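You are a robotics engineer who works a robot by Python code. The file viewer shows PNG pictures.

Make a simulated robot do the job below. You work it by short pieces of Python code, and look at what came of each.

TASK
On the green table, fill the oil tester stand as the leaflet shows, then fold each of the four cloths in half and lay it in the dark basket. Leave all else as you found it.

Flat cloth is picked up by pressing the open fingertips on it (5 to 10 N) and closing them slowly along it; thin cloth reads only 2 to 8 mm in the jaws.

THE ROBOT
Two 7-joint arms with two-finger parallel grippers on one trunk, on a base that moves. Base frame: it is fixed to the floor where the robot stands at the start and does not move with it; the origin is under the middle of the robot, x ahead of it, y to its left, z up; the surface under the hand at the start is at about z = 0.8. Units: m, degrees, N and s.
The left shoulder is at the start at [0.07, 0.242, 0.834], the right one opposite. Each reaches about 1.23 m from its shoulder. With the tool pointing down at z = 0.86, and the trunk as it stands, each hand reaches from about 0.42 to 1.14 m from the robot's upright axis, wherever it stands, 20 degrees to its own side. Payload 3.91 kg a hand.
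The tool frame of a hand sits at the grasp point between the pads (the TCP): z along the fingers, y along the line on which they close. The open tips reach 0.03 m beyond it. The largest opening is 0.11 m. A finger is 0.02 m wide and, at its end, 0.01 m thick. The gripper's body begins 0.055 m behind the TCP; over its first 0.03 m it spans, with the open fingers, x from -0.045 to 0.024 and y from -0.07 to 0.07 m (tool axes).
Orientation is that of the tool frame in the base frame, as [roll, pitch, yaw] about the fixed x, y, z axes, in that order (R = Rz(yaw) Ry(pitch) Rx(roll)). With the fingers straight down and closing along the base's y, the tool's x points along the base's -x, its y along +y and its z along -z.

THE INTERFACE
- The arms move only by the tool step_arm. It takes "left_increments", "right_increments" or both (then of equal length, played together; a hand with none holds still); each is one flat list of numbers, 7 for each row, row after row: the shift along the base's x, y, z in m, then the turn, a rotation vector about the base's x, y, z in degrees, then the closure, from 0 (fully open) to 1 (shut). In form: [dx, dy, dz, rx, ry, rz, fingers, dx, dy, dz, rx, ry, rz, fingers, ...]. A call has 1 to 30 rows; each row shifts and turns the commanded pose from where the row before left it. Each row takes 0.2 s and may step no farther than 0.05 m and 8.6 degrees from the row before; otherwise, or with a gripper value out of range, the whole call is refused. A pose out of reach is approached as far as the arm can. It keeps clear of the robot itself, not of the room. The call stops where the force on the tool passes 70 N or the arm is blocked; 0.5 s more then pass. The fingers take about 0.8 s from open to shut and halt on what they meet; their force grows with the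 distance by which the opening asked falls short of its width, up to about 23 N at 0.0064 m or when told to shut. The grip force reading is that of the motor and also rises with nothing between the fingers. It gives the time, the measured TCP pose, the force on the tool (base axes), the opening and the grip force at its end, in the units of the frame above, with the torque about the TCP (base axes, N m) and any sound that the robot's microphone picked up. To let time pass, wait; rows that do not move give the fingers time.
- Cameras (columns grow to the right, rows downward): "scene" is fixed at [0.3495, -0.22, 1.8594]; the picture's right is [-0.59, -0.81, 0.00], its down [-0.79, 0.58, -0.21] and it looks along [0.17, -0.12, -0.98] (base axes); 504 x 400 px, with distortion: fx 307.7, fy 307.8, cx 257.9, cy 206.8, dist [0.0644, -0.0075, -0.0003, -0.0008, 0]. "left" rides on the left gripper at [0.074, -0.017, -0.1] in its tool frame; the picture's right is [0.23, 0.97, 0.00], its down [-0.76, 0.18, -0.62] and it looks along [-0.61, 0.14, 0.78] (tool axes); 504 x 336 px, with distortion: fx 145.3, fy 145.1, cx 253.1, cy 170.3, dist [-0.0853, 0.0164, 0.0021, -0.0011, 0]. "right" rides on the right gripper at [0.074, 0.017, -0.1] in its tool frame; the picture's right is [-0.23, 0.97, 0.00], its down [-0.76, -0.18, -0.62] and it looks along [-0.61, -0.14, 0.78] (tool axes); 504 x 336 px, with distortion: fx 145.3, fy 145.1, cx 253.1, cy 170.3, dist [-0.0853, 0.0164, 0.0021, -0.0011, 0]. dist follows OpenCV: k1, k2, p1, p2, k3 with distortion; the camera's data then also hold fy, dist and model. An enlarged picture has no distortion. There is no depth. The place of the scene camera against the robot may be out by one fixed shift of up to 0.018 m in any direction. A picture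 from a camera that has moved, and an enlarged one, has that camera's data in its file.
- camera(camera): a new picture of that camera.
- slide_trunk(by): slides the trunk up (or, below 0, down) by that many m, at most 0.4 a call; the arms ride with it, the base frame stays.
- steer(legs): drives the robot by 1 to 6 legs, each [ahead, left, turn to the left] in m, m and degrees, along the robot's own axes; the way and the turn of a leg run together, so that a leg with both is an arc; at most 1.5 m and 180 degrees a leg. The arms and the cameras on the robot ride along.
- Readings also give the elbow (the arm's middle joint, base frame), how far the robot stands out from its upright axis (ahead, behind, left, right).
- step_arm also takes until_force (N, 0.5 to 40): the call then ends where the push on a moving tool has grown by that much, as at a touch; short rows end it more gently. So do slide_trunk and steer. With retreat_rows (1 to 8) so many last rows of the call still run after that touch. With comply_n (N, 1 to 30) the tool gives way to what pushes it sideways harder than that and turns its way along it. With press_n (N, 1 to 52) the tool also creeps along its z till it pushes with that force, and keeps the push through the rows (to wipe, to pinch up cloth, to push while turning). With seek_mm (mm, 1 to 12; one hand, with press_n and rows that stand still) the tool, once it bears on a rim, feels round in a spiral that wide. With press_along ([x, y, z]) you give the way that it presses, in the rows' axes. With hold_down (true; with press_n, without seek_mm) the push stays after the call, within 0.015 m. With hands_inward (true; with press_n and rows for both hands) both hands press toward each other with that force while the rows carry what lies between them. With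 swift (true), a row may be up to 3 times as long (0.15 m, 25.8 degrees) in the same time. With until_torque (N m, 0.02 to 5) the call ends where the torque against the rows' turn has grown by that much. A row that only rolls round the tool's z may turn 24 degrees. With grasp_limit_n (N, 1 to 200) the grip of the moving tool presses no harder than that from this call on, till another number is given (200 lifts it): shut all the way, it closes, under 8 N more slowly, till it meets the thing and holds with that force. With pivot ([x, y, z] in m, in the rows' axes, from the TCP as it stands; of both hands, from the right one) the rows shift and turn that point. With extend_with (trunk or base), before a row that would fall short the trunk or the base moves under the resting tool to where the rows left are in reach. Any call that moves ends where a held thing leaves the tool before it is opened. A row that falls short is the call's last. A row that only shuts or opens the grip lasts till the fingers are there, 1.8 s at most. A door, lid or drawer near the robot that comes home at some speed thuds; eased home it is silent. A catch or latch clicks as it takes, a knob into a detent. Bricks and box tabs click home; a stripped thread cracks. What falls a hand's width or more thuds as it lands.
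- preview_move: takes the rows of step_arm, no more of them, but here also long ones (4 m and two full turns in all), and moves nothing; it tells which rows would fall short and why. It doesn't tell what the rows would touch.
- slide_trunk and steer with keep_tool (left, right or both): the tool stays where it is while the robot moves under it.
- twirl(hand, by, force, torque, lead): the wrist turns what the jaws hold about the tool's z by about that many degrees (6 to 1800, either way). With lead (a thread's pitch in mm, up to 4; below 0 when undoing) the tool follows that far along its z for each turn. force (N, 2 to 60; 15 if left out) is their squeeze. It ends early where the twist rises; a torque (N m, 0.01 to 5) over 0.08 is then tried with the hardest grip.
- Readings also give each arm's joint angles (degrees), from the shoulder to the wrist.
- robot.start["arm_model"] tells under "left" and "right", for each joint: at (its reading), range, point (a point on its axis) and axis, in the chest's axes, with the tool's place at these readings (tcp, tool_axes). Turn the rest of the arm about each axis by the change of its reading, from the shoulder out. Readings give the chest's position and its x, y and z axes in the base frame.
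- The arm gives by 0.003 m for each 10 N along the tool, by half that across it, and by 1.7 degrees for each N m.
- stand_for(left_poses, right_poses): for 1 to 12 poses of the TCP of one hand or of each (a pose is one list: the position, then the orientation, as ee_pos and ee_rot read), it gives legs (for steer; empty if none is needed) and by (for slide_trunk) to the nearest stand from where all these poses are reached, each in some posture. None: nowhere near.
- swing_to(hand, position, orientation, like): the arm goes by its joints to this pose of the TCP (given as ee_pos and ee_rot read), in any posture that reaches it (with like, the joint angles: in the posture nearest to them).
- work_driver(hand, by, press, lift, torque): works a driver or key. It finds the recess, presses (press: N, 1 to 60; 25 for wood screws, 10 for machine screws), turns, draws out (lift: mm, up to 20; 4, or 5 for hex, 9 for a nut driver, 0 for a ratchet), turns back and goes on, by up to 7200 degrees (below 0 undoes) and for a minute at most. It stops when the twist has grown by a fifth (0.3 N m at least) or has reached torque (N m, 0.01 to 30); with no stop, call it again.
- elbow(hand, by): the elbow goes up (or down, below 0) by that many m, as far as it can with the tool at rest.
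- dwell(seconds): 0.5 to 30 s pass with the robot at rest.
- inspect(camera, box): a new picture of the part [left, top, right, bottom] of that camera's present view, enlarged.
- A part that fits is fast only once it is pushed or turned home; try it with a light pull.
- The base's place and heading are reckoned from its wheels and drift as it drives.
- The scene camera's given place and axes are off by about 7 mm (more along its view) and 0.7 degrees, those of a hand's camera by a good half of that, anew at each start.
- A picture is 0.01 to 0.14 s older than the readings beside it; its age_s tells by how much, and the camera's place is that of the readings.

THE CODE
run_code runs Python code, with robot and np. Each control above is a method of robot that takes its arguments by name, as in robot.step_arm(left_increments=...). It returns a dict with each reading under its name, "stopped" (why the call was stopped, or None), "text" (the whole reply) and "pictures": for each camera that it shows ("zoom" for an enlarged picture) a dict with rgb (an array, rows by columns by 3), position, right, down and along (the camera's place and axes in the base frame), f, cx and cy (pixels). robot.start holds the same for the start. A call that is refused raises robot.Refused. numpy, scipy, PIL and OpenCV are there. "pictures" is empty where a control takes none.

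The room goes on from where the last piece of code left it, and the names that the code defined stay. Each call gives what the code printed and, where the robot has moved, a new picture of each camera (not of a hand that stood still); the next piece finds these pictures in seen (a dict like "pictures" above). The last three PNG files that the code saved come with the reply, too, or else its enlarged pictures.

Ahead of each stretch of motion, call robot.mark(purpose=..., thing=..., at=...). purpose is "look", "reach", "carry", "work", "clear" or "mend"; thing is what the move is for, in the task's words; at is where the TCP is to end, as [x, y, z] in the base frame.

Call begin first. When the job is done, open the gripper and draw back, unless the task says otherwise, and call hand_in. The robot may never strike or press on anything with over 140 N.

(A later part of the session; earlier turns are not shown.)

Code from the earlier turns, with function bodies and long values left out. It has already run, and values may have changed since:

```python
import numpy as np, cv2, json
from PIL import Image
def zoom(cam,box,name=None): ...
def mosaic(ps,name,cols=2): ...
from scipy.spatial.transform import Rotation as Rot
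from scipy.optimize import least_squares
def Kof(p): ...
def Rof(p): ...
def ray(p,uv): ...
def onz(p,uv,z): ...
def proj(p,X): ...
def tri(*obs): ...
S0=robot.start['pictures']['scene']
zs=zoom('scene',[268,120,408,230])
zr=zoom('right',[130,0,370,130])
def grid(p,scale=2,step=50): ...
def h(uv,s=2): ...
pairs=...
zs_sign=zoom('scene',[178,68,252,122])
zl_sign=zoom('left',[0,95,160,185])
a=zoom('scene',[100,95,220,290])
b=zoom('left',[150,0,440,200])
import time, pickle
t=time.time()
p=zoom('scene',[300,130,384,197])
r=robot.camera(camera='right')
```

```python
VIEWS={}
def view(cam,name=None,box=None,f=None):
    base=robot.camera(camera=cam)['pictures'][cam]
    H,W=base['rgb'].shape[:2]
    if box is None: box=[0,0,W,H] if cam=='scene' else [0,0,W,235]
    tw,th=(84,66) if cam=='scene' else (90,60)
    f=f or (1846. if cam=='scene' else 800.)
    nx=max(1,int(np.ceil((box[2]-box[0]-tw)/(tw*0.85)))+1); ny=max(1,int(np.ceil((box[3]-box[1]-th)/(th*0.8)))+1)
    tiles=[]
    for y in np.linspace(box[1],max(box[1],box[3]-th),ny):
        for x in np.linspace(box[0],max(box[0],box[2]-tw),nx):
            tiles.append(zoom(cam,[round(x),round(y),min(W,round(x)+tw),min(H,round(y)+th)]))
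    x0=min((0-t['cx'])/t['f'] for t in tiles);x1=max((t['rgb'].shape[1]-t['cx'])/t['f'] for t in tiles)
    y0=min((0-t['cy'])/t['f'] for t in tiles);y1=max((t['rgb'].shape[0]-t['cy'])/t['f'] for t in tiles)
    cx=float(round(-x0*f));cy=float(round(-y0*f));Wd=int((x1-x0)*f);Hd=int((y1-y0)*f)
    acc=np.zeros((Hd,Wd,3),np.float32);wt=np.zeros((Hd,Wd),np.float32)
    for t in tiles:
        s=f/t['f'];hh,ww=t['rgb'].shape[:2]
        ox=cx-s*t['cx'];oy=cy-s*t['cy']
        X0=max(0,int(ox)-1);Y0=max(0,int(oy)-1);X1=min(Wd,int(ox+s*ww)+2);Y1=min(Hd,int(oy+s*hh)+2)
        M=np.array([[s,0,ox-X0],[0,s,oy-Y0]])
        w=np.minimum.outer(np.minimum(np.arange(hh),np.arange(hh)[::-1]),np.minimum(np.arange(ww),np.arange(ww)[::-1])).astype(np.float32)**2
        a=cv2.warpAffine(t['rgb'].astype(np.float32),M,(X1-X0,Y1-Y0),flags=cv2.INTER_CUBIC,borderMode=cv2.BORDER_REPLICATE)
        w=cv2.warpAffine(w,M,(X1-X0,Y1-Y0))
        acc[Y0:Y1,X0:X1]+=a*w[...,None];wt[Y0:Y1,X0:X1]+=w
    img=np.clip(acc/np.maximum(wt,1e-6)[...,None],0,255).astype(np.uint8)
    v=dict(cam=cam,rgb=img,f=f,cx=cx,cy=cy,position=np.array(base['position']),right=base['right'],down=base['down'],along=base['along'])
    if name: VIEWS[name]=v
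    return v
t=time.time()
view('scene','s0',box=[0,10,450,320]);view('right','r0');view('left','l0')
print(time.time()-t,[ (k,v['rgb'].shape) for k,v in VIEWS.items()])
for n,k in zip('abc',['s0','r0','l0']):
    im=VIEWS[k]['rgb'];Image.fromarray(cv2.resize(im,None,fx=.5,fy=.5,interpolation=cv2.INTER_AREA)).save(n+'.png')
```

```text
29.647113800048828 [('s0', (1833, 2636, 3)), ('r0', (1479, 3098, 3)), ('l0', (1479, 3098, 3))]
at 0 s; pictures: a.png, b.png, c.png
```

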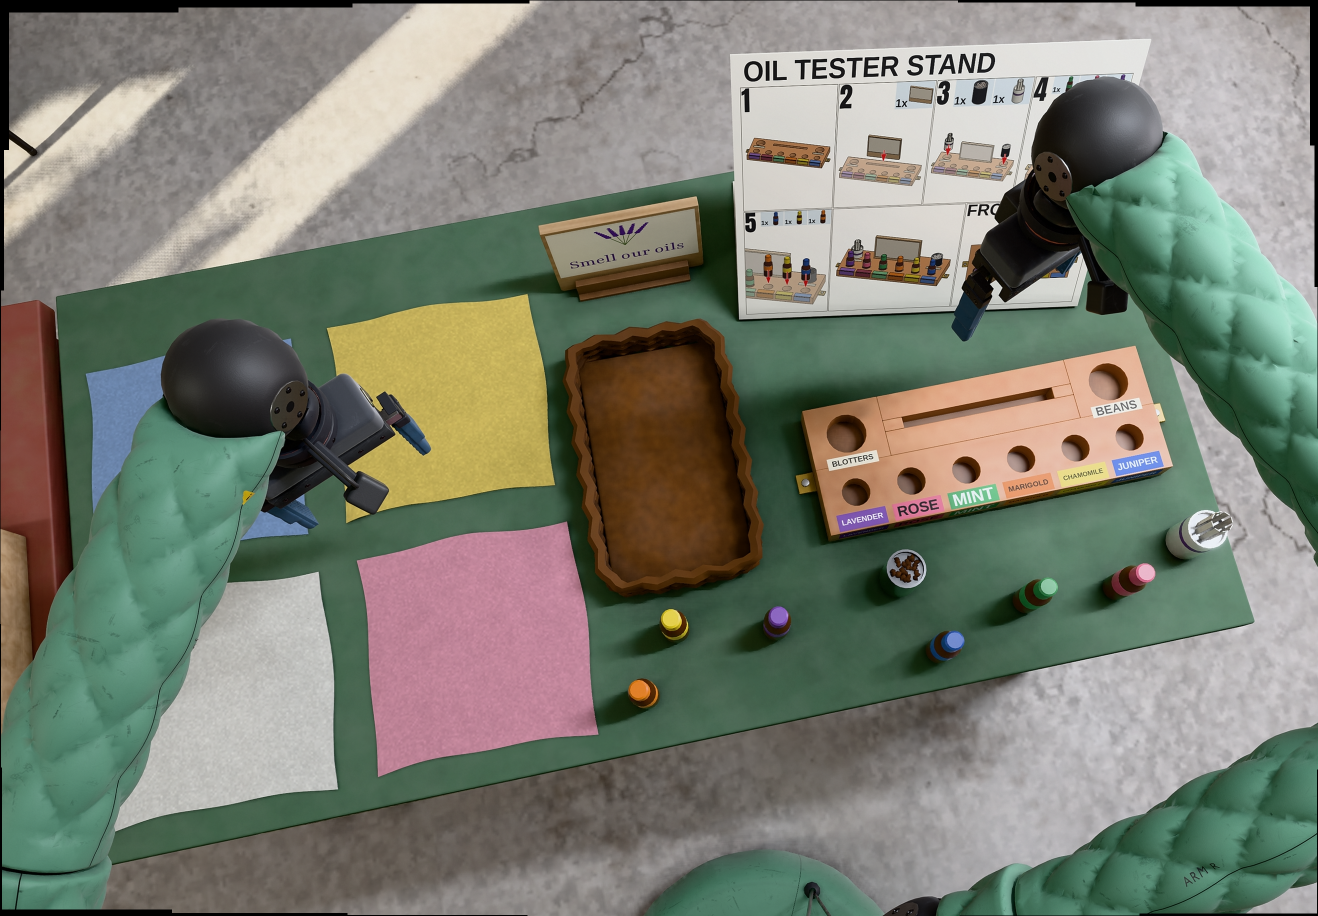

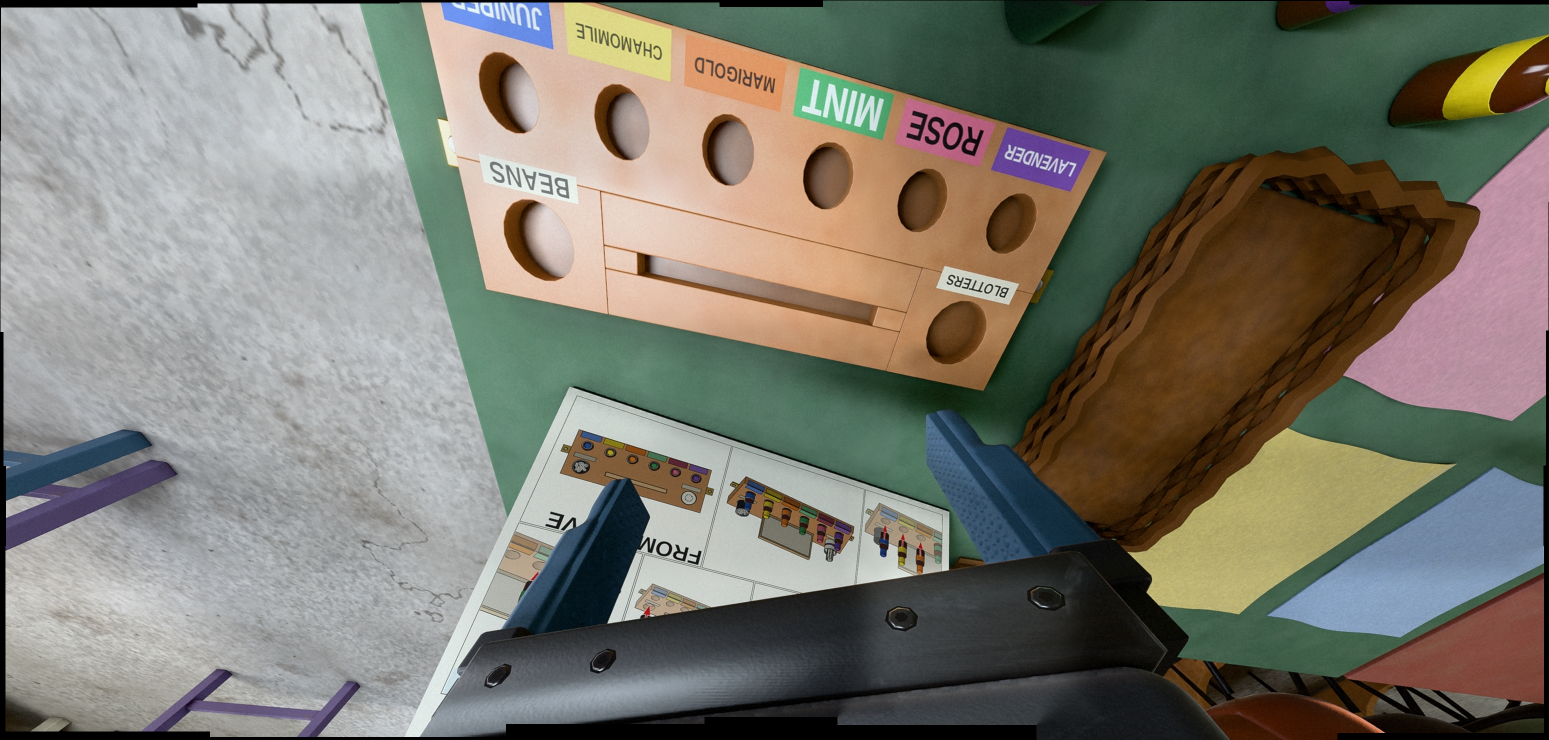

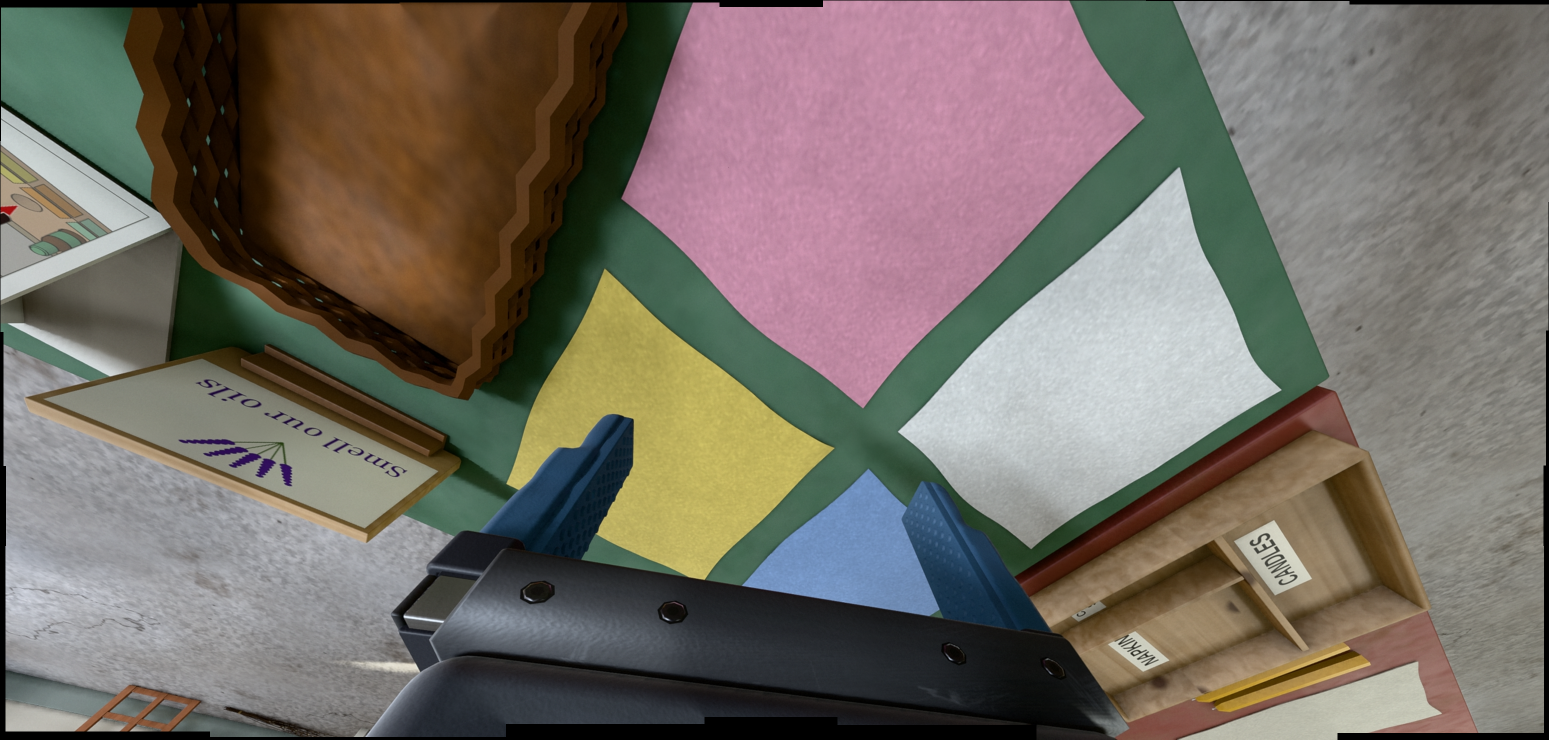

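```python
CORR={'scene':np.zeros(6),'right':np.zeros(6),'left':np.zeros(6)}
def cp(v,corr=None):
    c=(corr or CORR)[v['cam']]; R=Rof(v)
    R2=R@Rot.from_rotvec(c[3:]).as_matrix()
    q=dict(v);q['position']=np.array(v['position'])+R@c[:3];q['right'],q['down'],q['along']=R2.T
    return q
def V(n): return cp(VIEWS[n])
def pj(p,X):
    c=(np.asarray(X,float)-p['position'])@Rof(p)
    return np.stack([c[...,0]/c[...,2]*p['f']+p['cx'],c[...,1]/c[...,2]*p['f']+p['cy']],-1)
TH=np.radians(-24.3);U=np.array([np.cos(TH),np.sin(TH),0]);W=np.array([-np.sin(TH),np.cos(TH),0]);Z=np.array([0,0,1.])
def uv_(X): X=np.asarray(X); return np.stack([X@U,X@W,X@Z],-1)
def xyz(u,v,z): return u*U+v*W+z*Z
def patch(p,X,half,res=0.00025,ex=None,ey=None):
    ex=-W if ex is None else ex; ey=-U if ey is None else ey
    hx,hy=(half,half) if np.isscalar(half) else half
    nx=int(round(hx/res));ny=int(round(hy/res))
    gx,gy=np.meshgrid(np.arange(-nx,nx+1)*res,np.arange(-ny,ny+1)*res)
    P=np.asarray(X)+gx[...,None]*ex+gy[...,None]*ey
    m=pj(p,P).astype(np.float32)
    return cv2.remap(p['rgb'],m[...,0],m[...,1],cv2.INTER_LINEAR)
def match(X,pa,pb,half=0.008,search=0.012,res=0.00025,ex=None,ey=None):
    ex=-W if ex is None else ex; ey=-U if ey is None else ey
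    A=cv2.GaussianBlur(patch(pa,X,half,res,ex,ey).astype(np.float32),(0,0),1.2);B=cv2.GaussianBlur(patch(pb,X,half+search,res,ex,ey).astype(np.float32),(0,0),1.2)
    c=cv2.matchTemplate(B,A,cv2.TM_CCOEFF_NORMED);j,i=np.unravel_index(c.argmax(),c.shape)
    if not(0<j<c.shape[0]-1 and 0<i<c.shape[1]-1): return None,0
    n=(c.shape[0]-1)/2
    dx=.5*(c[j,i-1]-c[j,i+1])/(c[j,i-1]-2*c[j,i]+c[j,i+1]);dy=.5*(c[j-1,i]-c[j+1,i])/(c[j-1,i]-2*c[j,i]+c[j+1,i])
    Y=X+(i+dx-n)*res*ex+(j+dy-n)*res*ey
    return pj(pb,Y),float(c.max())
OBS={};LM={};GRP={}
def f2(uv): return np.array(uv,float)*2+.5
stand={'blotL':(835,462),'blotR':(872,456),'beanL':(1098,411),'beanR':(1134,404),'lavL':(845,520),'lavR':(884,511),'roseL':(900,509),'roseR':(936,501),'mintL':(955,498),'mintR':(992,491),'marL':(1011,488),'marR':(1046,481),'chaL':(1066,477),'chaR':(1100,470),'junL':(1118,465),'junR':(1155,458),'j1':(891,454),'j2':(1079,417),'j3':(883,420),'j4':(1071,384)}
for k,uv in stand.items():
    OBS[k]={'s0':f2(uv)};LM[k]=onz(V('s0'),f2(uv),0.835);GRP[k]='stand'
cl={'pinkBL':(358,561),'pinkBR':(568,522),'pinkFR':(598,735),'pinkFL':(379,776),'yelBL':(328,328),'yelBR':(528,295),'yelFR':(555,485),'yelFL':(347,522),'whBR':(319,573),'whFR':(338,789),'blFR':(307,534),'blBR':(291,339),'blBL':(87,373)}
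for k,uv in cl.items():
    OBS[k]={'s0':f2(uv)};LM[k]=onz(V('s0'),f2(uv),0.80);GRP[k]='cloth'
def addview(n,keys=None,thr=0.85,search=0.015,half=0.008,ref='s0',verbose=True):
    p=V(n);out=[]
    for k in (keys or LM):
        c=(LM[k]-p['position'])@Rof(p)
        if c[2]<0.03: continue
        uv=pj(p,LM[k])
        if not(30<uv[0]<p['rgb'].shape[1]-30 and 30<uv[1]<p['rgb'].shape[0]-30): continue
        pa=V(ref);X=onz(pa,OBS[k][ref],LM[k][2])
        m,s=match(X,pa,p,half,search)
        if m is not None and s>thr:
            OBS[k][n]=m;out.append((k,round(s,2),(uv_(onz(p,m,X[2])-X)[:2]*1000).round(1).tolist()))
    if verbose:
        for o in out: print(n,o)
addview('r0');addview('l0',search=0.02)
```

```text
r0 ('blotL', 0.97, [-3.0, -2.4])
r0 ('blotR', 0.97, [-2.7, -1.5])
r0 ('beanL', 0.97, [-1.0, 5.3])
r0 ('beanR', 0.95, [-0.8, 6.1])
r0 ('lavL', 0.97, [-1.2, -2.6])
r0 ('lavR', 0.98, [-1.0, -1.8])
r0 ('roseL', 0.98, [-0.9, -1.3])
r0 ('roseR', 0.97, [-0.6, -0.5])
r0 ('mintL', 0.99, [-0.5, 0.1])
r0 ('mintR', 0.98, [-0.3, 0.9])
r0 ('marL', 0.98, [-0.0, 1.5])
r0 ('marR', 0.97, [0.2, 2.3])
r0 ('chaL', 0.96, [0.3, 2.9])
r0 ('chaR', 0.97, [0.5, 3.6])
r0 ('j1', 0.91, [-2.3, -1.3])
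r0 ('j2', 0.94, [-0.8, 4.7])
r0 ('j3', 0.92, [-3.5, -1.1])
r0 ('j4', 0.97, [-2.2, 5.2])
r0 ('pinkBL', 0.99, [-8.5, -4.2])
r0 ('yelFL', 0.95, [-9.2, -5.7])
r0 ('blFR', 0.94, [-9.8, -7.2])
l0 ('pinkBL', 1.0, [-2.5, -0.5])
l0 ('pinkBR', 1.0, [-2.5, 4.2])
l0 ('pinkFL', 1.0, [3.3, 0.2])
l0 ('yelBR', 1.0, [-9.0, 4.3])
l0 ('yelFR', 0.99, [-3.5, 4.5])
l0 ('yelFL', 0.99, [-4.0, -0.7])
l0 ('whBR', 1.0, [-2.4, -1.8])
l0 ('whFR', 0.99, [3.4, -1.1])
l0 ('blFR', 0.96, [-4.0, -2.1])
at 0 s; pictures: none, as the robot has not moved
```

```python
def crop(n,c,hw=60,s=4,marks=None,corr=True):
    p=V(n) if isinstance(n,str) else n
    c=np.round(np.array(c)).astype(int);hw=(hw,hw) if np.isscalar(hw) else hw
    x0,y0=c[0]-hw[0],c[1]-hw[1]
    M=np.array([[s,0,-x0*s],[0,s,-y0*s]],float)
    im=cv2.warpAffine(p['rgb'],M,(int(2*hw[0]*s),int(2*hw[1]*s)),flags=cv2.INTER_CUBIC)
    step=10 if s>=4 else (20 if s>=2 else (50 if s>=1 else 100))
    for x in range((x0//step+1)*step,x0+2*hw[0],step):
        cv2.line(im,(int((x-x0)*s),0),(int((x-x0)*s),6),(255,255,0),1)
        if (x//step)%2==0: cv2.putText(im,str(x),(int((x-x0)*s)-16,18),0,0.4,(255,255,0),1)
    for y in range((y0//step+1)*step,y0+2*hw[1],step):
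        cv2.line(im,(0,int((y-y0)*s)),(6,int((y-y0)*s)),(255,255,0),1)
        if (y//step)%2==0: cv2.putText(im,str(y),(8,int((y-y0)*s)+4),0,0.4,(255,255,0),1)
    if marks is not None:
        for m in np.atleast_2d(marks):
            q=pj(p,m) if len(m)==3 else m
            cv2.circle(im,(int(round((q[0]-x0)*s*16)),int(round((q[1]-y0)*s*16))),24,(255,0,0),-1,cv2.LINE_AA,4)
    return im
def Rt(rpy): return Rot.from_euler('xyz',rpy,degrees=True).as_matrix()
st=robot.start
def tips(pos,rpy,w=0.11):
    return np.array([np.array(pos)+Rt(rpy)@np.array([sx*0.01,sy*(w/2+t),0.03]) for sy in(-1,1) for sx in(-1,1) for t in (0,0.01)])
tr=tips(st['right_ee_pos'],st['right_ee_rot']);tl=tips(st['left_ee_pos'],st['left_ee_rot'])
ims=[crop('s0',pj(V('s0'),tr[4:].mean(0)),60,4,tr),crop('s0',pj(V('s0'),tl[:4].mean(0)),60,4,tl),crop('s0',pj(V('s0'),tl[4:].mean(0)),60,4,tl)]
for n,t in(('r0',tr),('l0',tl)):
    ims+= [crop(n,pj(V(n),t[:4].mean(0)),120,2,t),crop(n,pj(V(n),t[4:].mean(0)),120,2,t)]
mosaic(ims[:3],'a.png',3);mosaic(ims[3:],'b.png',2)
```

```text
at 0 s; pictures: a.png, b.png
```

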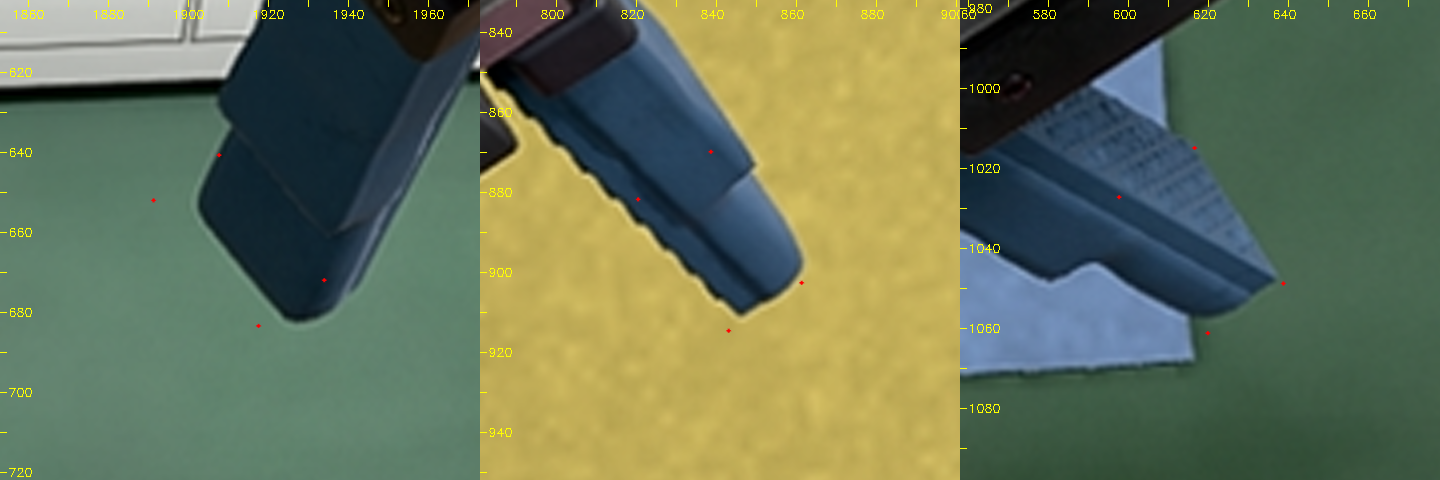

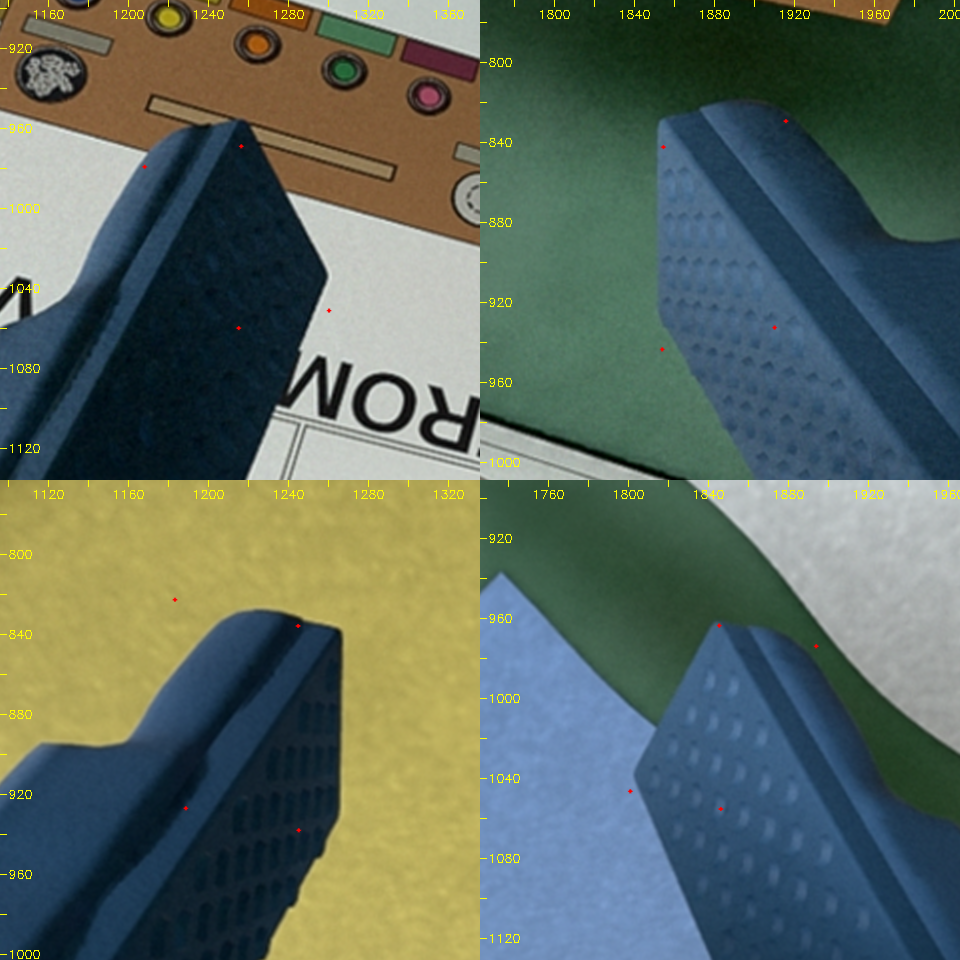

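```python
TOOL={'r0':(np.array(st['right_ee_pos']),Rt(st['right_ee_rot'])),'l0':(np.array(st['left_ee_pos']),Rt(st['left_ee_rot']))}
# finger observations: (view, toolpose key, sx, sy, width, uv)
FO=[('r0','r0',1,-1,.11,(1256,955)),('r0','r0',-1,-1,.11,(1300,1034)),('r0','r0',1,1,.11,(1852,828)),('r0','r0',-1,1,.11,(1852,927)),
('l0','l0',1,-1,.11,(1267,838)),('l0','l0',-1,-1,.11,(1265,929)),('l0','l0',1,1,.11,(1844,961)),('l0','l0',-1,1,.11,(1803,1039)),
('s0','l0',1,1,.11,(637,1048)),('s0','l0',-1,1,.11,(616,1015)),('s0','l0',1,-1,.11,(846,911)),('s0','r0',1,1,.11,(1940,675))]
PL={'stand':0.835,'cloth':0.80};FING=np.array([0.0095,0.,0.03]);VN={}
ZPRI={}
def ba(verbose=True):
    global FING
    keys=[k for k in OBS if len(OBS[k])>1]
    hv=[n for n in VIEWS if VIEWS[n]['cam']!='scene' and any(n in OBS[k] for k in keys)]
    pl=list(PL)
    x0=np.concatenate([CORR['scene'],CORR['right'],CORR['left'],FING,[PL[k] for k in pl]]+[VN.get(n,np.zeros(6)) for n in hv]+[LM[k] for k in keys])
    def unpack(x):
        C={'scene':x[:6],'right':x[6:12],'left':x[12:18]};F=x[18:21];i=21
        P=dict(zip(pl,x[i:i+len(pl)]));i+=len(pl)
        N={n:x[i+6*j:i+6*j+6] for j,n in enumerate(hv)};i+=6*len(hv)
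        L={k:x[i+3*j:i+3*j+3] for j,k in enumerate(keys)}
        return C,F,P,N,L
    R0s={n:Rof(VIEWS[n]) for n in VIEWS}
    def res(x,detail=False):
        C,F,P,N,L=unpack(x);r=[];D={}
        cams={};cams0={}
        for n,v in VIEWS.items():
            c=C[v['cam']];cams0[n]=(v['position']+R0s[n]@c[:3],R0s[n]@Rot.from_rotvec(c[3:]).as_matrix())
            if n in N: cams[n]=(cams0[n][0]+N[n][:3],Rot.from_rotvec(N[n][3:]).as_matrix()@cams0[n][1])
            else: cams[n]=cams0[n]
        def pr(n,X,cc):
            v=VIEWS[n];c=(X-cc[n][0])@cc[n][1];return np.array([c[0]/c[2]*v['f']+v['cx'],c[1]/c[2]*v['f']+v['cy']])
        for k in keys:
            for n,uv in OBS[k].items():
                e=pr(n,L[k],cams)-uv;r.append(e/(0.5 if VIEWS[n]['cam']=='scene' else 1.0));D.setdefault(n,[]).append((k,e))
            if GRP.get(k) in P: r.append([(L[k][2]-P[GRP[k]])/(0.0002 if GRP[k]=='stand' else 0.0007)])
        for n,tk,sx,sy,w,uv in FO:
            X=TOOL[tk][0]+TOOL[tk][1]@np.array([sx*F[0],sy*(w/2+F[1]),F[2]])
            e=pr(n,X,cams0)-uv;r.append(e/2.);D.setdefault('fing',[]).append((n,e))
        r+=[C['scene'][:3]/0.009,C['scene'][3:]/np.radians(.5)]
        for c in('right','left'): r+=[C[c][:3]/0.0025,C[c][3:]/np.radians(.3)]
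        r.append((F-np.array([0.01,0,0.03]))/0.0007)
        for n in hv: r+=[N[n][:3]/0.0005,N[n][3:]/np.radians(0.07)]
        for k,(z,s) in ZPRI.items(): r.append([(P[k]-z)/s])
        return D if detail else np.concatenate(r)
    s=least_squares(res,x0,x_scale=0.001,loss='soft_l1',f_scale=2.0)
    C,F,P,N,L=unpack(s.x);CORR.update(C);FING=F;PL.update(P);VN.update(N);LM.update(L)
    for k in OBS:
        if k not in keys and 's0' in OBS[k] and GRP.get(k) in PL: LM[k]=onz(V('s0'),OBS[k]['s0'],PL[GRP[k]])
    if verbose:
        cov=np.linalg.inv(s.jac.T@s.jac);sd=np.sqrt(np.diag(cov))
        for j,c in enumerate(('scene','right','left')): print(c,(C[c][:3]*1000).round(1),np.degrees(C[c][3:]).round(2),'sd',(sd[6*j:6*j+3]*1000).round(1),np.degrees(sd[6*j+3:6*j+6]).round(2))
        print('finger',F,'planes',P,sd[21:21+len(pl)])
        for n in hv: print(n,(N[n][:3]*1000).round(2),np.degrees(N[n][3:]).round(3))
        for n,l in res(s.x,True).items():
            e=np.array([a[1] for a in l]);j=np.linalg.norm(e,axis=1).argmax();print(n,len(l),'rms',np.sqrt((e**2).mean()).round(2),'worst',l[j][0],l[j][1].round(1))
ba()
```

```text
scene [-1.2 -7.9  4.5] [-0.45 -0.03 -0.25] sd [2.6 2.8 1.4] [0.17 0.14 0.08]
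right [ 0.7  1.4 -1.6] [-0.57 -0.16 -0.  ] sd [0.4 0.8 1.1] [0.22 0.1  0.1 ]
left [-2.9  1.1 -5.9] [-0.16  0.33 -0.05] sd [0.5 0.7 1.2] [0.18 0.14 0.1 ]
finger [0.0097 0.0005 0.0304] planes {'stand': np.float64(0.8289685557315346), 'cloth': np.float64(0.7994856865024542)} [0.0014 0.0017]
r0 [ 0.07 -0.23  0.14] [-0.019 -0.025 -0.02 ]
l0 [0.12 0.04 0.1 ] [ 0.025 -0.011  0.008]
s0 27 rms 0.1 worst j2 [-0.2 -0.2]
r0 21 rms 0.21 worst blFR [0.1 0.6]
l0 9 rms 0.22 worst pinkBR [0.2 0.4]
fing 12 rms 0.99 worst s0 [ 1.5 -2.1]
at 0 s; pictures: none, as the robot has not moved
```

```python
mosaic([crop('s0',(1245,500),(190,130),3.5)],'a.png',1)
mosaic([crop('l0',(490,880),(480,230),1.5)],'b.png',1)
c=xyz(0.745,-0.40,PL['stand'])
im=patch(V('s0'),c,(0.23,0.1),0.0003);Image.fromarray(im).save('c.png');print(im.shape)
for k in LM: print(k,uv_(LM[k]))
```

```text
(667, 1535, 3)
blotL [ 0.7403 -0.2245  0.829 ]
blotR [ 0.7388 -0.2685  0.829 ]
beanL [ 0.7397 -0.5424  0.829 ]
beanR [ 0.7396 -0.5867  0.829 ]
lavL [ 0.6697 -0.2205  0.829 ]
lavR [ 0.6712 -0.267   0.829 ]
roseL [ 0.6698 -0.2856  0.829 ]
roseR [ 0.6708 -0.3286  0.829 ]
mintL [ 0.6699 -0.351   0.829 ]
mintR [ 0.6694 -0.3951  0.829 ]
marL [ 0.6686 -0.4176  0.829 ]
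marR [ 0.6686 -0.4597  0.829 ]
chaL [ 0.6686 -0.4837  0.829 ]
chaR [ 0.6689 -0.5248  0.829 ]
junL [ 0.6706 -0.547   0.829 ]
junR [ 0.6702 -0.5918  0.829 ]
j1 [ 0.7369 -0.2909  0.8289]
j2 [ 0.7371 -0.5184  0.829 ]
j3 [ 0.7797 -0.2914  0.8289]
j4 [ 0.779  -0.5204  0.829 ]
pinkBL [0.7428 0.3456 0.7998]
pinkBR [0.7401 0.0965 0.7998]
pinkFR [0.4878 0.1037 0.7995]
pinkFL [0.4923 0.3517 0.7993]
yelBL [1.045  0.3475 0.7995]
yelBR [1.0394 0.0982 0.7995]
yelFR [0.7885 0.1045 0.7994]
yelFL [0.7927 0.353  0.7995]
whBR [0.7378 0.3921 0.7994]
whFR [0.4873 0.3981 0.7994]
blFR [0.7875 0.4009 0.7993]
blBR [1.0394 0.3939 0.7995]
blBL [1.0446 0.6432 0.7995]
at 0 s; pictures: a.png, b.png, c.png
```

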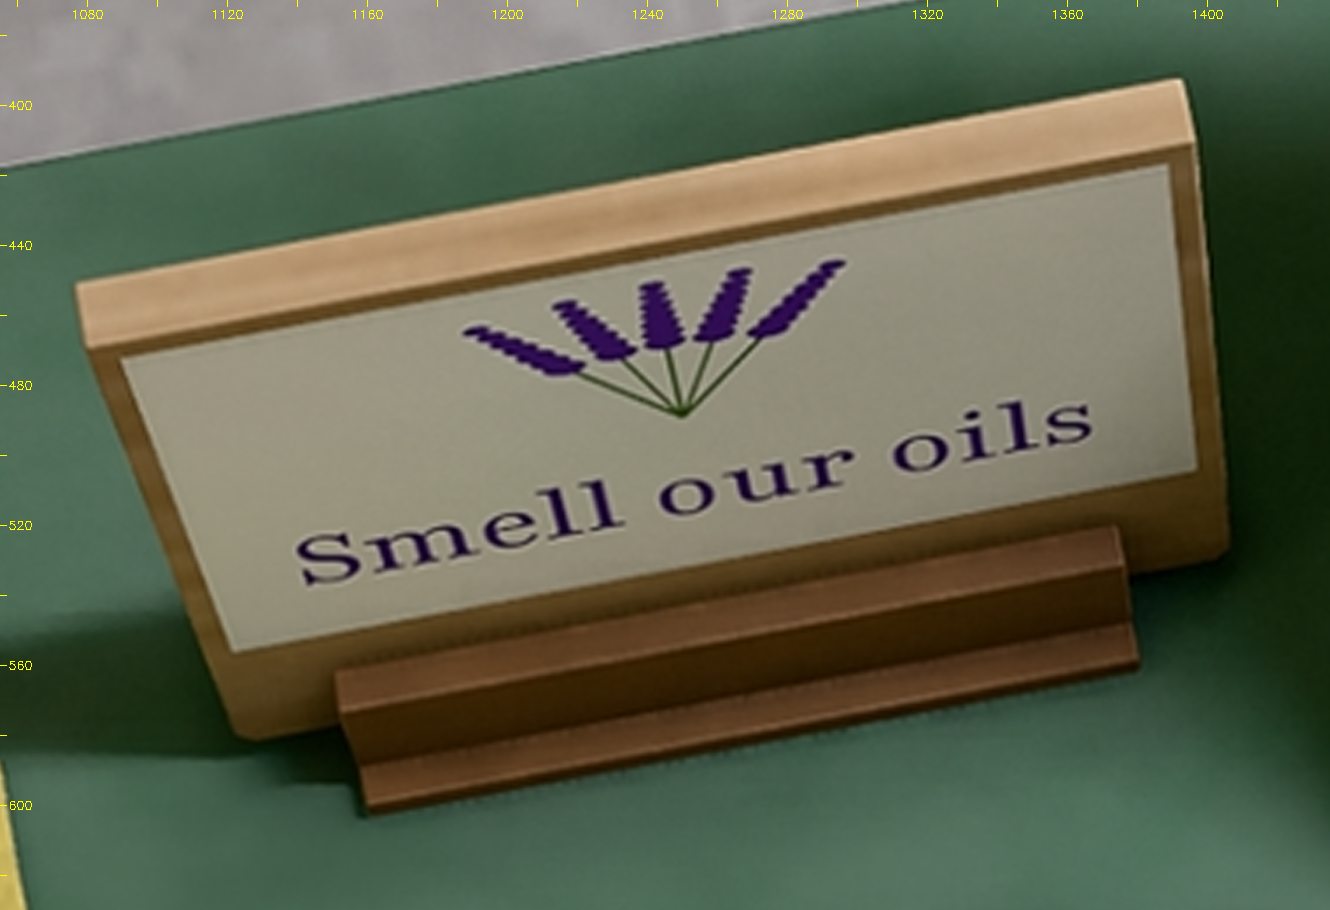

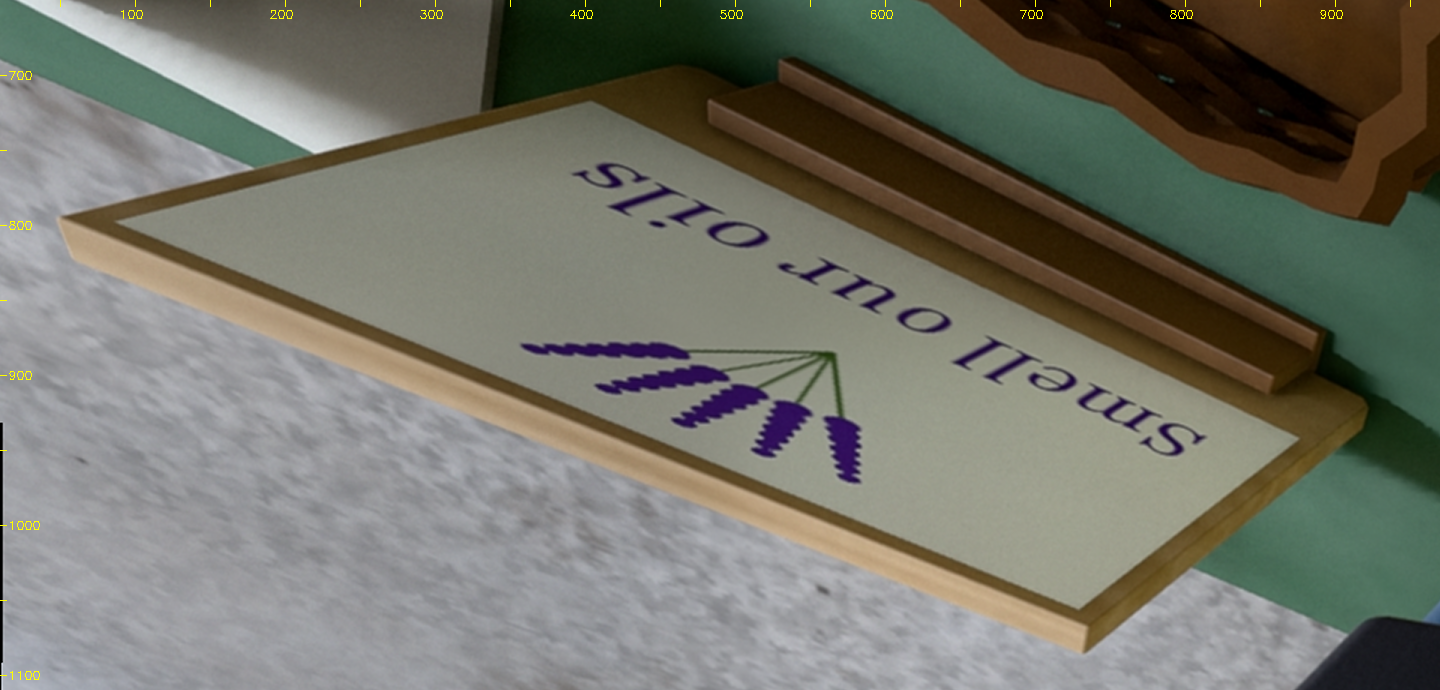

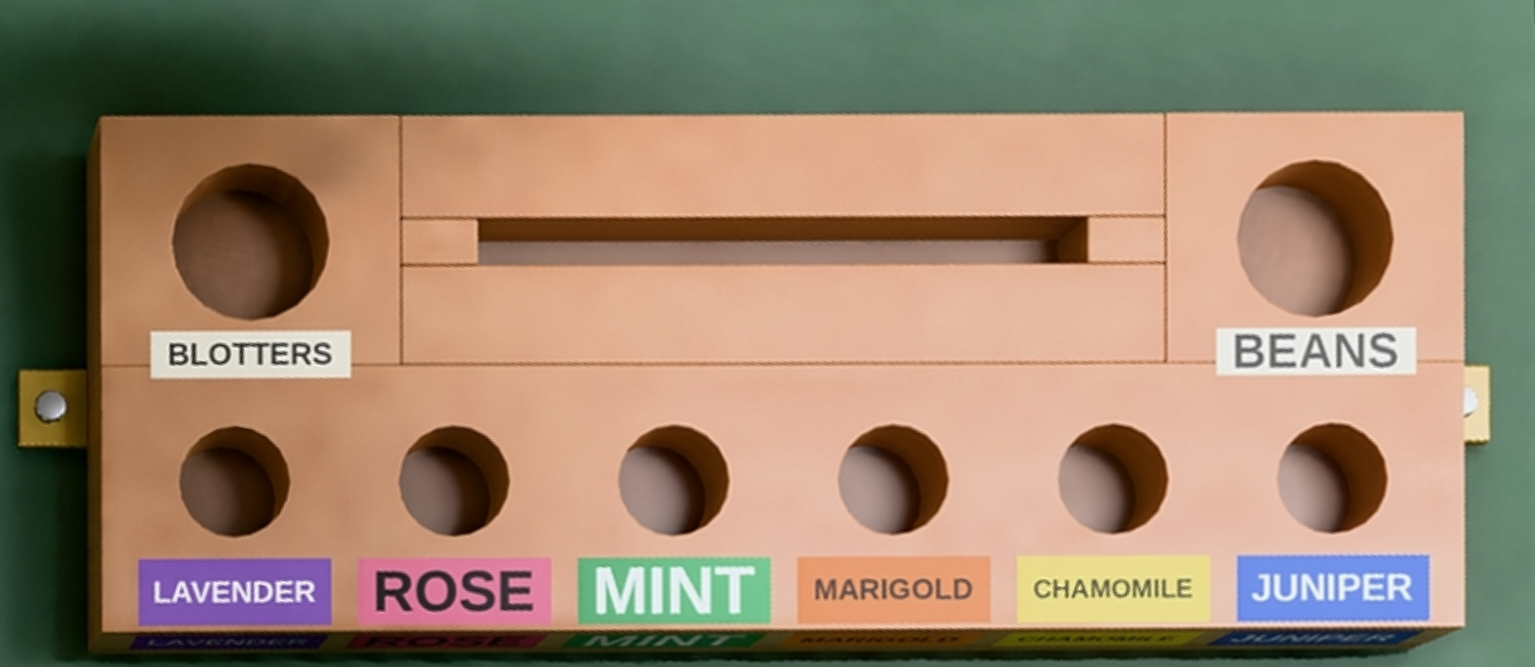

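```python
def sa(x,y): return np.array([1245-190+x/3.5,500-130+y/3.5])
def la(x,y): return np.array([490-480+x/1.5,880-230+y/1.5])
sg={'sTLf':(sa(88,349),la(1087,625)),'sTLb':(sa(76,285),la(1085,653)),'sTRf':(sa(1195,141),la(59,217)),'sTRb':(sa(1183,78),la(76,260)),
'pTL':(sa(121,358),la(1079,609)),'pTR':(sa(1168,163),la(116,220)),'pBL':(sa(232,652),la(1299,438)),'pBR':(sa(1197,470),la(591,101)),
'sBLf':(sa(250,741),la(1355,395)),'sBRf':(sa(1212,561),la(690,66)),'hL':(sa(342,713),la(1272,376)),'hR':(sa(1122,565),la(708,100)),'hbL':(sa(366,806),la(1320,326)),'hbR':(sa(1139,661),la(789,58)),'flow':(sa(683,415),la(833,353))}
for k,(a,b) in sg.items():
    X,e=tri((V('s0'),a),(V('l0'),b));print(k,uv_(X),e)
def op(x,y): return np.array([0.745-(y-333)*0.0003,-0.40-(x-767)*0.0003])
H={'blot':op(250.5,241.5),'bean':op(1315.5,238),'lav':op(234.5,481),'rose':op(454,480.5),'mint':op(673.5,480),'mari':op(893,479.3),'cham':op(1113,478.7),'juni':op(1333,478),'slotL':op(478,240.7),'slotR':op(1088,238.6)}
print(H)
print('slot',(1088-478)*.3,(264.5-217)*.3,'hole',110*.3,'cup',156*.3)
# leaflet
a=onz(V('s0'),f2((739,320)),0.80);print('leafBL',uv_(a))
print('leafBL tri',*[uv_(tri((V('s0'),f2((739,319))),(V('r0'),f2((949,511))),(V('l0'),f2((170,229))))[0])])
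print('leaf frame', uv_(tri((V('s0'),f2((745,313))),(V('l0'),f2((150,217))))[0]))
print('leafBR', uv_(onz(V('r0'),f2((571,388)),0.802)))
mosaic([crop('s0',(1500,380),(150,300),1.5),crop('l0',(200,500),(220,300),1.5)],'a.png')
```

```text
sTLf [1.0337 0.0552 0.9277] [0.0, 0.0]
sTLb [1.0457 0.0556 0.9273] [0.0002, 0.0002]
sTRf [ 1.035  -0.1239  0.9275] [0.0002, 0.0002]
sTRb [ 1.0466 -0.1241  0.9273] [0.0003, 0.0003]
pTL [1.0338 0.0509 0.9239] [0.0001, 0.0001]
pTR [ 1.0342 -0.1193  0.9239] [0.0, 0.0]
pBL [1.0331 0.0511 0.8347] [0.0, 0.0]
pBR [ 1.0341 -0.1189  0.8344] [0.0001, 0.0001]
sBLf [1.0299 0.053  0.8096] [0.0007, 0.0007]
sBRf [ 1.032  -0.1198  0.8078] [0.0, 0.0]
hL [1.0245 0.0354 0.8237] [0.0001, 0.0001]
hR [ 1.0253 -0.1032  0.8235] [0.0002, 0.0002]
hbL [1.0175 0.0355 0.8016] [0.0013, 0.0013]
hbR [ 1.0198 -0.1039  0.7997] [0.0002, 0.0002]
flow [ 1.0342 -0.0342  0.879 ] [0.0, 0.0]
{'blot': array([ 0.7724, -0.2451]), 'bean': array([ 0.7735, -0.5645]), 'lav': array([ 0.7006, -0.2403]), 'rose': array([ 0.7007, -0.3061]), 'mint': array([ 0.7009, -0.372 ]), 'mari': array([ 0.7011, -0.4378]), 'cham': array([ 0.7013, -0.5038]), 'juni': array([ 0.7015, -0.5698]), 'slotL': array([ 0.7727, -0.3133]), 'slotR': array([ 0.7733, -0.4963])}
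slot 183.0 14.25 hole 33.0 cup 46.8
leafBL [ 0.9533 -0.1529  0.8   ]
leafBL tri [ 0.9529 -0.1527  0.806 ]
leaf frame [ 0.9553 -0.1613  0.8097]
leafBR [ 0.888  -0.5658  0.802 ]
at 0 s; pictures: a.png
```

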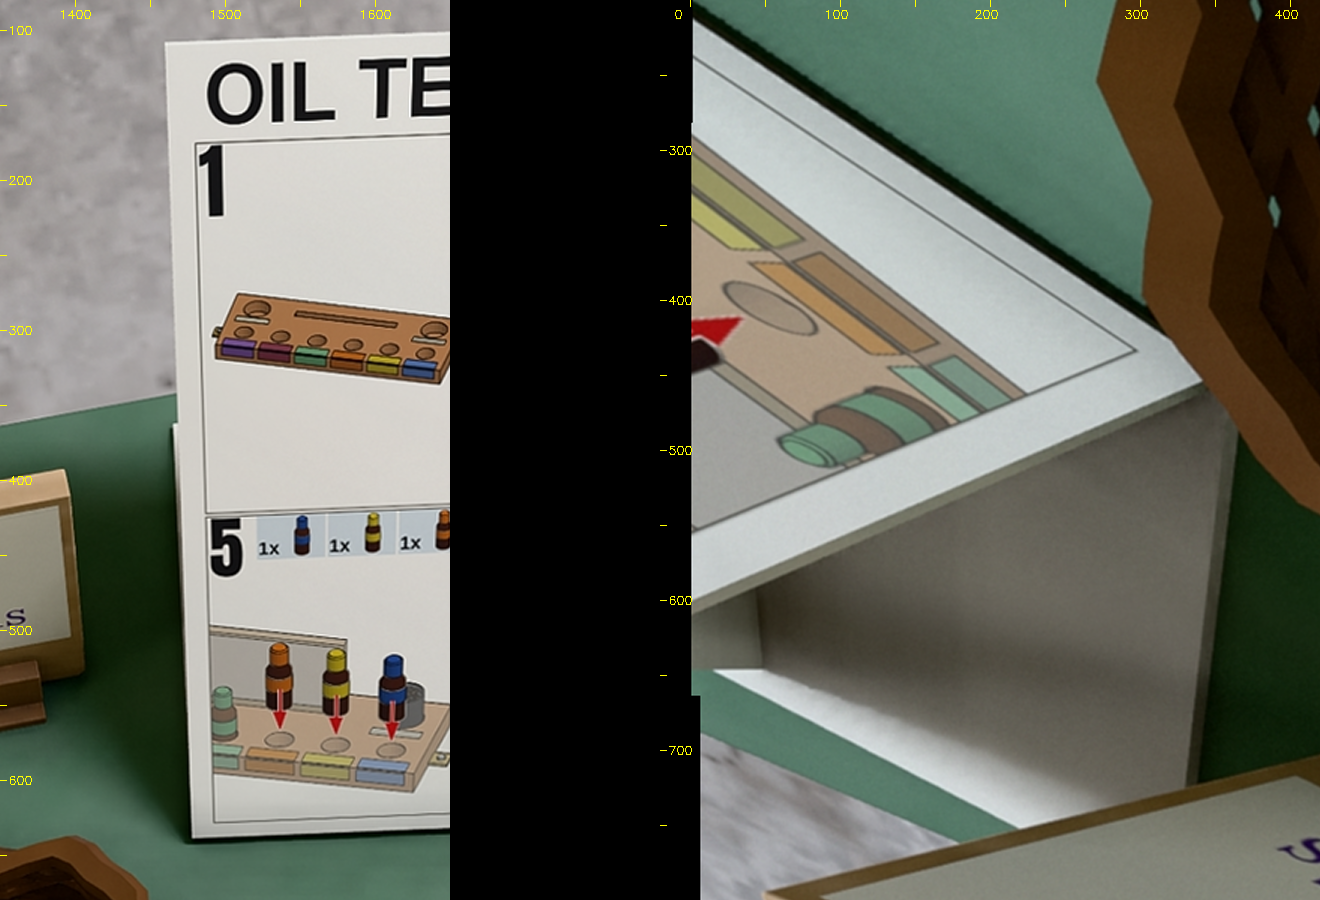

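```python
from scipy.interpolate import BSpline
from scipy.spatial.transform import Slerp
# leaflet corners
A=xyz(0.953,-0.153,0.803);B=xyz(0.888,-0.566,0.803);e1=(B-A)/np.linalg.norm(B-A)
o,d=ray(V('s0'),(1460,108));LTL=o+d*((A-o)@e1)/(d@e1)
o,d=ray(V('s0'),f2((1151,39)));LTR=o+d*((B-o)@e1)/(d@e1)
print(uv_(LTL),uv_(LTR),np.linalg.norm(LTL-A))
LEAF=np.array([A+s*(B-A)+t*(LTL-A) for s in np.linspace(0,1,43) for t in np.linspace(0,1,31)])
STATE=dict(robot.start);LOG=[]
def upd(r):
    for k,v in r.items():
        if k not in('pictures',): STATE[k]=v
    return r
def pose(hand): return np.array(STATE[hand+'_ee_pos'],float),Rt(STATE[hand+'_ee_rot'])
def Ryaw(a,tilt=0.):
    # a: turn about z against the table's axes (0: camera on the robot's side, closing along the table); tilt about tool y
    return Rot.from_euler('z',180+np.degrees(TH)+a,degrees=True).as_matrix()@np.diag([1.,-1,-1])@Rot.from_euler('y',tilt,degrees=True).as_matrix()
def curve(pts,r=0.06,n=600):
    # polyline with rounded corners
    pts=[np.array(p,float) for p in pts];out=[pts[0]]
    rs=[r]*(len(pts)-2) if np.isscalar(r) else r
    for i in range(1,len(pts)-1):
        a,b,c=pts[i-1:i+2];la_,lc=np.linalg.norm(a-b),np.linalg.norm(c-b)
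        ra=min(rs[i-1],la_*(0.999 if i==1 else .5));rc=min(rs[i-1],lc*(0.999 if i==len(pts)-2 else .5))
        p0=b+(a-b)/max(la_,1e-9)*ra;p2=b+(c-b)/max(lc,1e-9)*rc
        for t in np.linspace(0,1,30): out.append((1-t)**2*p0+2*t*(1-t)*b+t*t*p2)
    out.append(pts[-1]);out=np.array(out)
    s=np.r_[0,np.cumsum(np.linalg.norm(np.diff(out,axis=0),axis=1))]
    return out,s
def prof(n,a=0.3):
    t=np.linspace(0,1,2001);v=np.minimum(1,np.minimum(np.sin(np.pi/2*np.clip(t/a,0,1))**1.3,np.sin(np.pi/2*np.clip((1-t)/a,0,1))**1.3))
    s=np.cumsum(v);s=(s-s[0])/(s[-1]-s[0]);return np.interp(np.linspace(0,1,n+1),t,s)
def ss(x): x=np.clip(x,0,1);return x*x*(3-2*x)
CLOS={'left':0.,'right':0.}
def plan(hand,pts,R1=None,clos=None,vmax=0.042,wmax=7.5,r=0.06,rot=(0,1),cl=(0,1),n=None,start=None,nmin=3):
    p0,R0_=start or pose(hand);R1=R0_ if R1 is None else R1
    P,s=curve([p0]+list(pts),r);rv=Rot.from_matrix(R1@R0_.T).as_rotvec()
    c0=CLOS[hand];c1=c0 if clos is None else clos
    for m in ([n] if n else range(nmin,91)):
        f=prof(m);pos=np.stack([np.interp(f*s[-1],s,P[:,k]) for k in range(3)],1)
        t=np.linspace(0,1,m+1)
        g=np.interp(np.clip((t-rot[0])/(rot[1]-rot[0]),0,1),np.linspace(0,1,201),prof(200,0.25))
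        if np.linalg.norm(np.diff(pos,axis=0),axis=1).max()<=vmax and np.degrees(np.linalg.norm(rv))*np.diff(g).max()<=wmax: break
    Rs=[Rot.from_rotvec(rv*x).as_matrix()@R0_ for x in g]
    cs=c0+(c1-c0)*np.clip((t-cl[0])/(cl[1]-cl[0]),0,1)
    return dict(hand=hand,pos=pos,R=Rs,c=cs)
def rows(pl):
    out=[]
    for i in range(1,len(pl['pos'])):
        out.append(list(pl['pos'][i]-pl['pos'][i-1])+list(Rot.from_matrix(pl['R'][i]@pl['R'][i-1].T).as_rotvec(degrees=True))+[float(np.clip(pl['c'][i],0,1))])
    return np.array(out)
def handpts(hand,w=0.11):
    P=[(x,y,z) for x in(-0.045,0.024) for y in np.linspace(-.07,.07,5) for z in(-0.055,-0.085,-0.12)]
    P+=[(x,s*(w/2+t),z) for x in(-.01,.01) for s in(-1,1) for t,z in((0,.03),(.01,.03),(.018,0),(.02,-.05))]
    cy=0.017 if hand=='right' else -0.017
    P+=[(0.08+x,cy+y,-0.11+z) for x in(-.022,.022) for y in(-.022,.022) for z in(-.022,.022)]
    P+=[(0.06*np.cos(a),0.06*np.sin(a),z) for a in np.linspace(0,6.28,12) for z in(-.15,-.19)]
    return np.array(P)
from scipy.spatial import cKDTree
def clear(pl,obs):
    T=cKDTree(obs);return np.array([T.query(p+handpts(pl['hand'],0.11*(1-c))@R.T)[0].min() for p,R,c in zip(pl['pos'],pl['R'],pl['c'])])
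def show(r,hands=('left','right')):
    print('t',r.get('clock'),'stopped',r.get('stopped'))
    for h_ in hands:
        if h_+'_ee_pos' in r: print(h_,'uvz',uv_(r[h_+'_ee_pos']),'rot',r[h_+'_ee_rot'],'F',r[h_+'_wrist_force'],'T',r[h_+'_torque'],'w',r[h_+'_grip_width'],'gf',r[h_+'_gripper_force'],'q',r[h_+'_joint angles'],'elb',uv_(r[h_+'_elbow']))
    for k in r:
        if 'sound' in k or 'hear' in k: print(k,r[k])
def run(*pls,quiet=False,**kw):
    R_={p['hand']:rows(p) for p in pls};n=max(len(x) for x in R_.values())
    for h_,x in R_.items():
        if len(x)<n: R_[h_]=np.vstack([x,np.tile([0,0,0,0,0,0,x[-1,6]],(n-len(x),1))])
    for i in range(0,n,30):
        r=upd(robot.step_arm(**{h_+'_increments':[float(a) for a in x[i:i+30].ravel()] for h_,x in R_.items()},**kw));LOG.append(r['text'])
        for h_,x in R_.items(): CLOS[h_]=float(x[i:i+30][-1,6])
        if r['stopped']: break
    if not quiet: show(r,list(R_))
    return r
def prev(*pls):
    R_={p['hand']:rows(p) for p in pls}
    r=robot.preview_move(**{h_+'_increments':[float(a) for a in x[:30].ravel()] for h_,x in R_.items()});print(r['text']);return r
def cw(w): return 1-w/0.11
print(Ryaw(24.3).round(3))
pl=plan('right',[xyz(0.89,-0.06,1.04),xyz(1.0402,-0.0343,0.985)],Ryaw(90.3),cw(0.045),r=0.15)
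print(len(pl['pos']),clear(pl,LEAF).round(3))
pl2=plan('right',[xyz(1.0402,-0.0343,0.91)],start=(pl['pos'][-1],pl['R'][-1]));print(clear(pl2,LEAF).round(3))
r=prev(pl);print(r.keys())
```

```text
[ 1.0847 -0.1737  1.0838] [ 1.0315 -0.5886  1.0677] 0.31081332852541815
[[-1.  0.  0.]
 [ 0.  1.  0.]
 [ 0.  0. -1.]]
17 [0.17  0.17  0.167 0.162 0.155 0.148 0.141 0.135 0.127 0.113 0.102 0.094 0.088 0.09  0.063 0.05  0.047]
[0.047 0.041 0.034 0.031]
every row is in reach
dict_keys(['stopped', 'text', 'every row is in reach', 'pictures'])
at 0 s; pictures: scene
```

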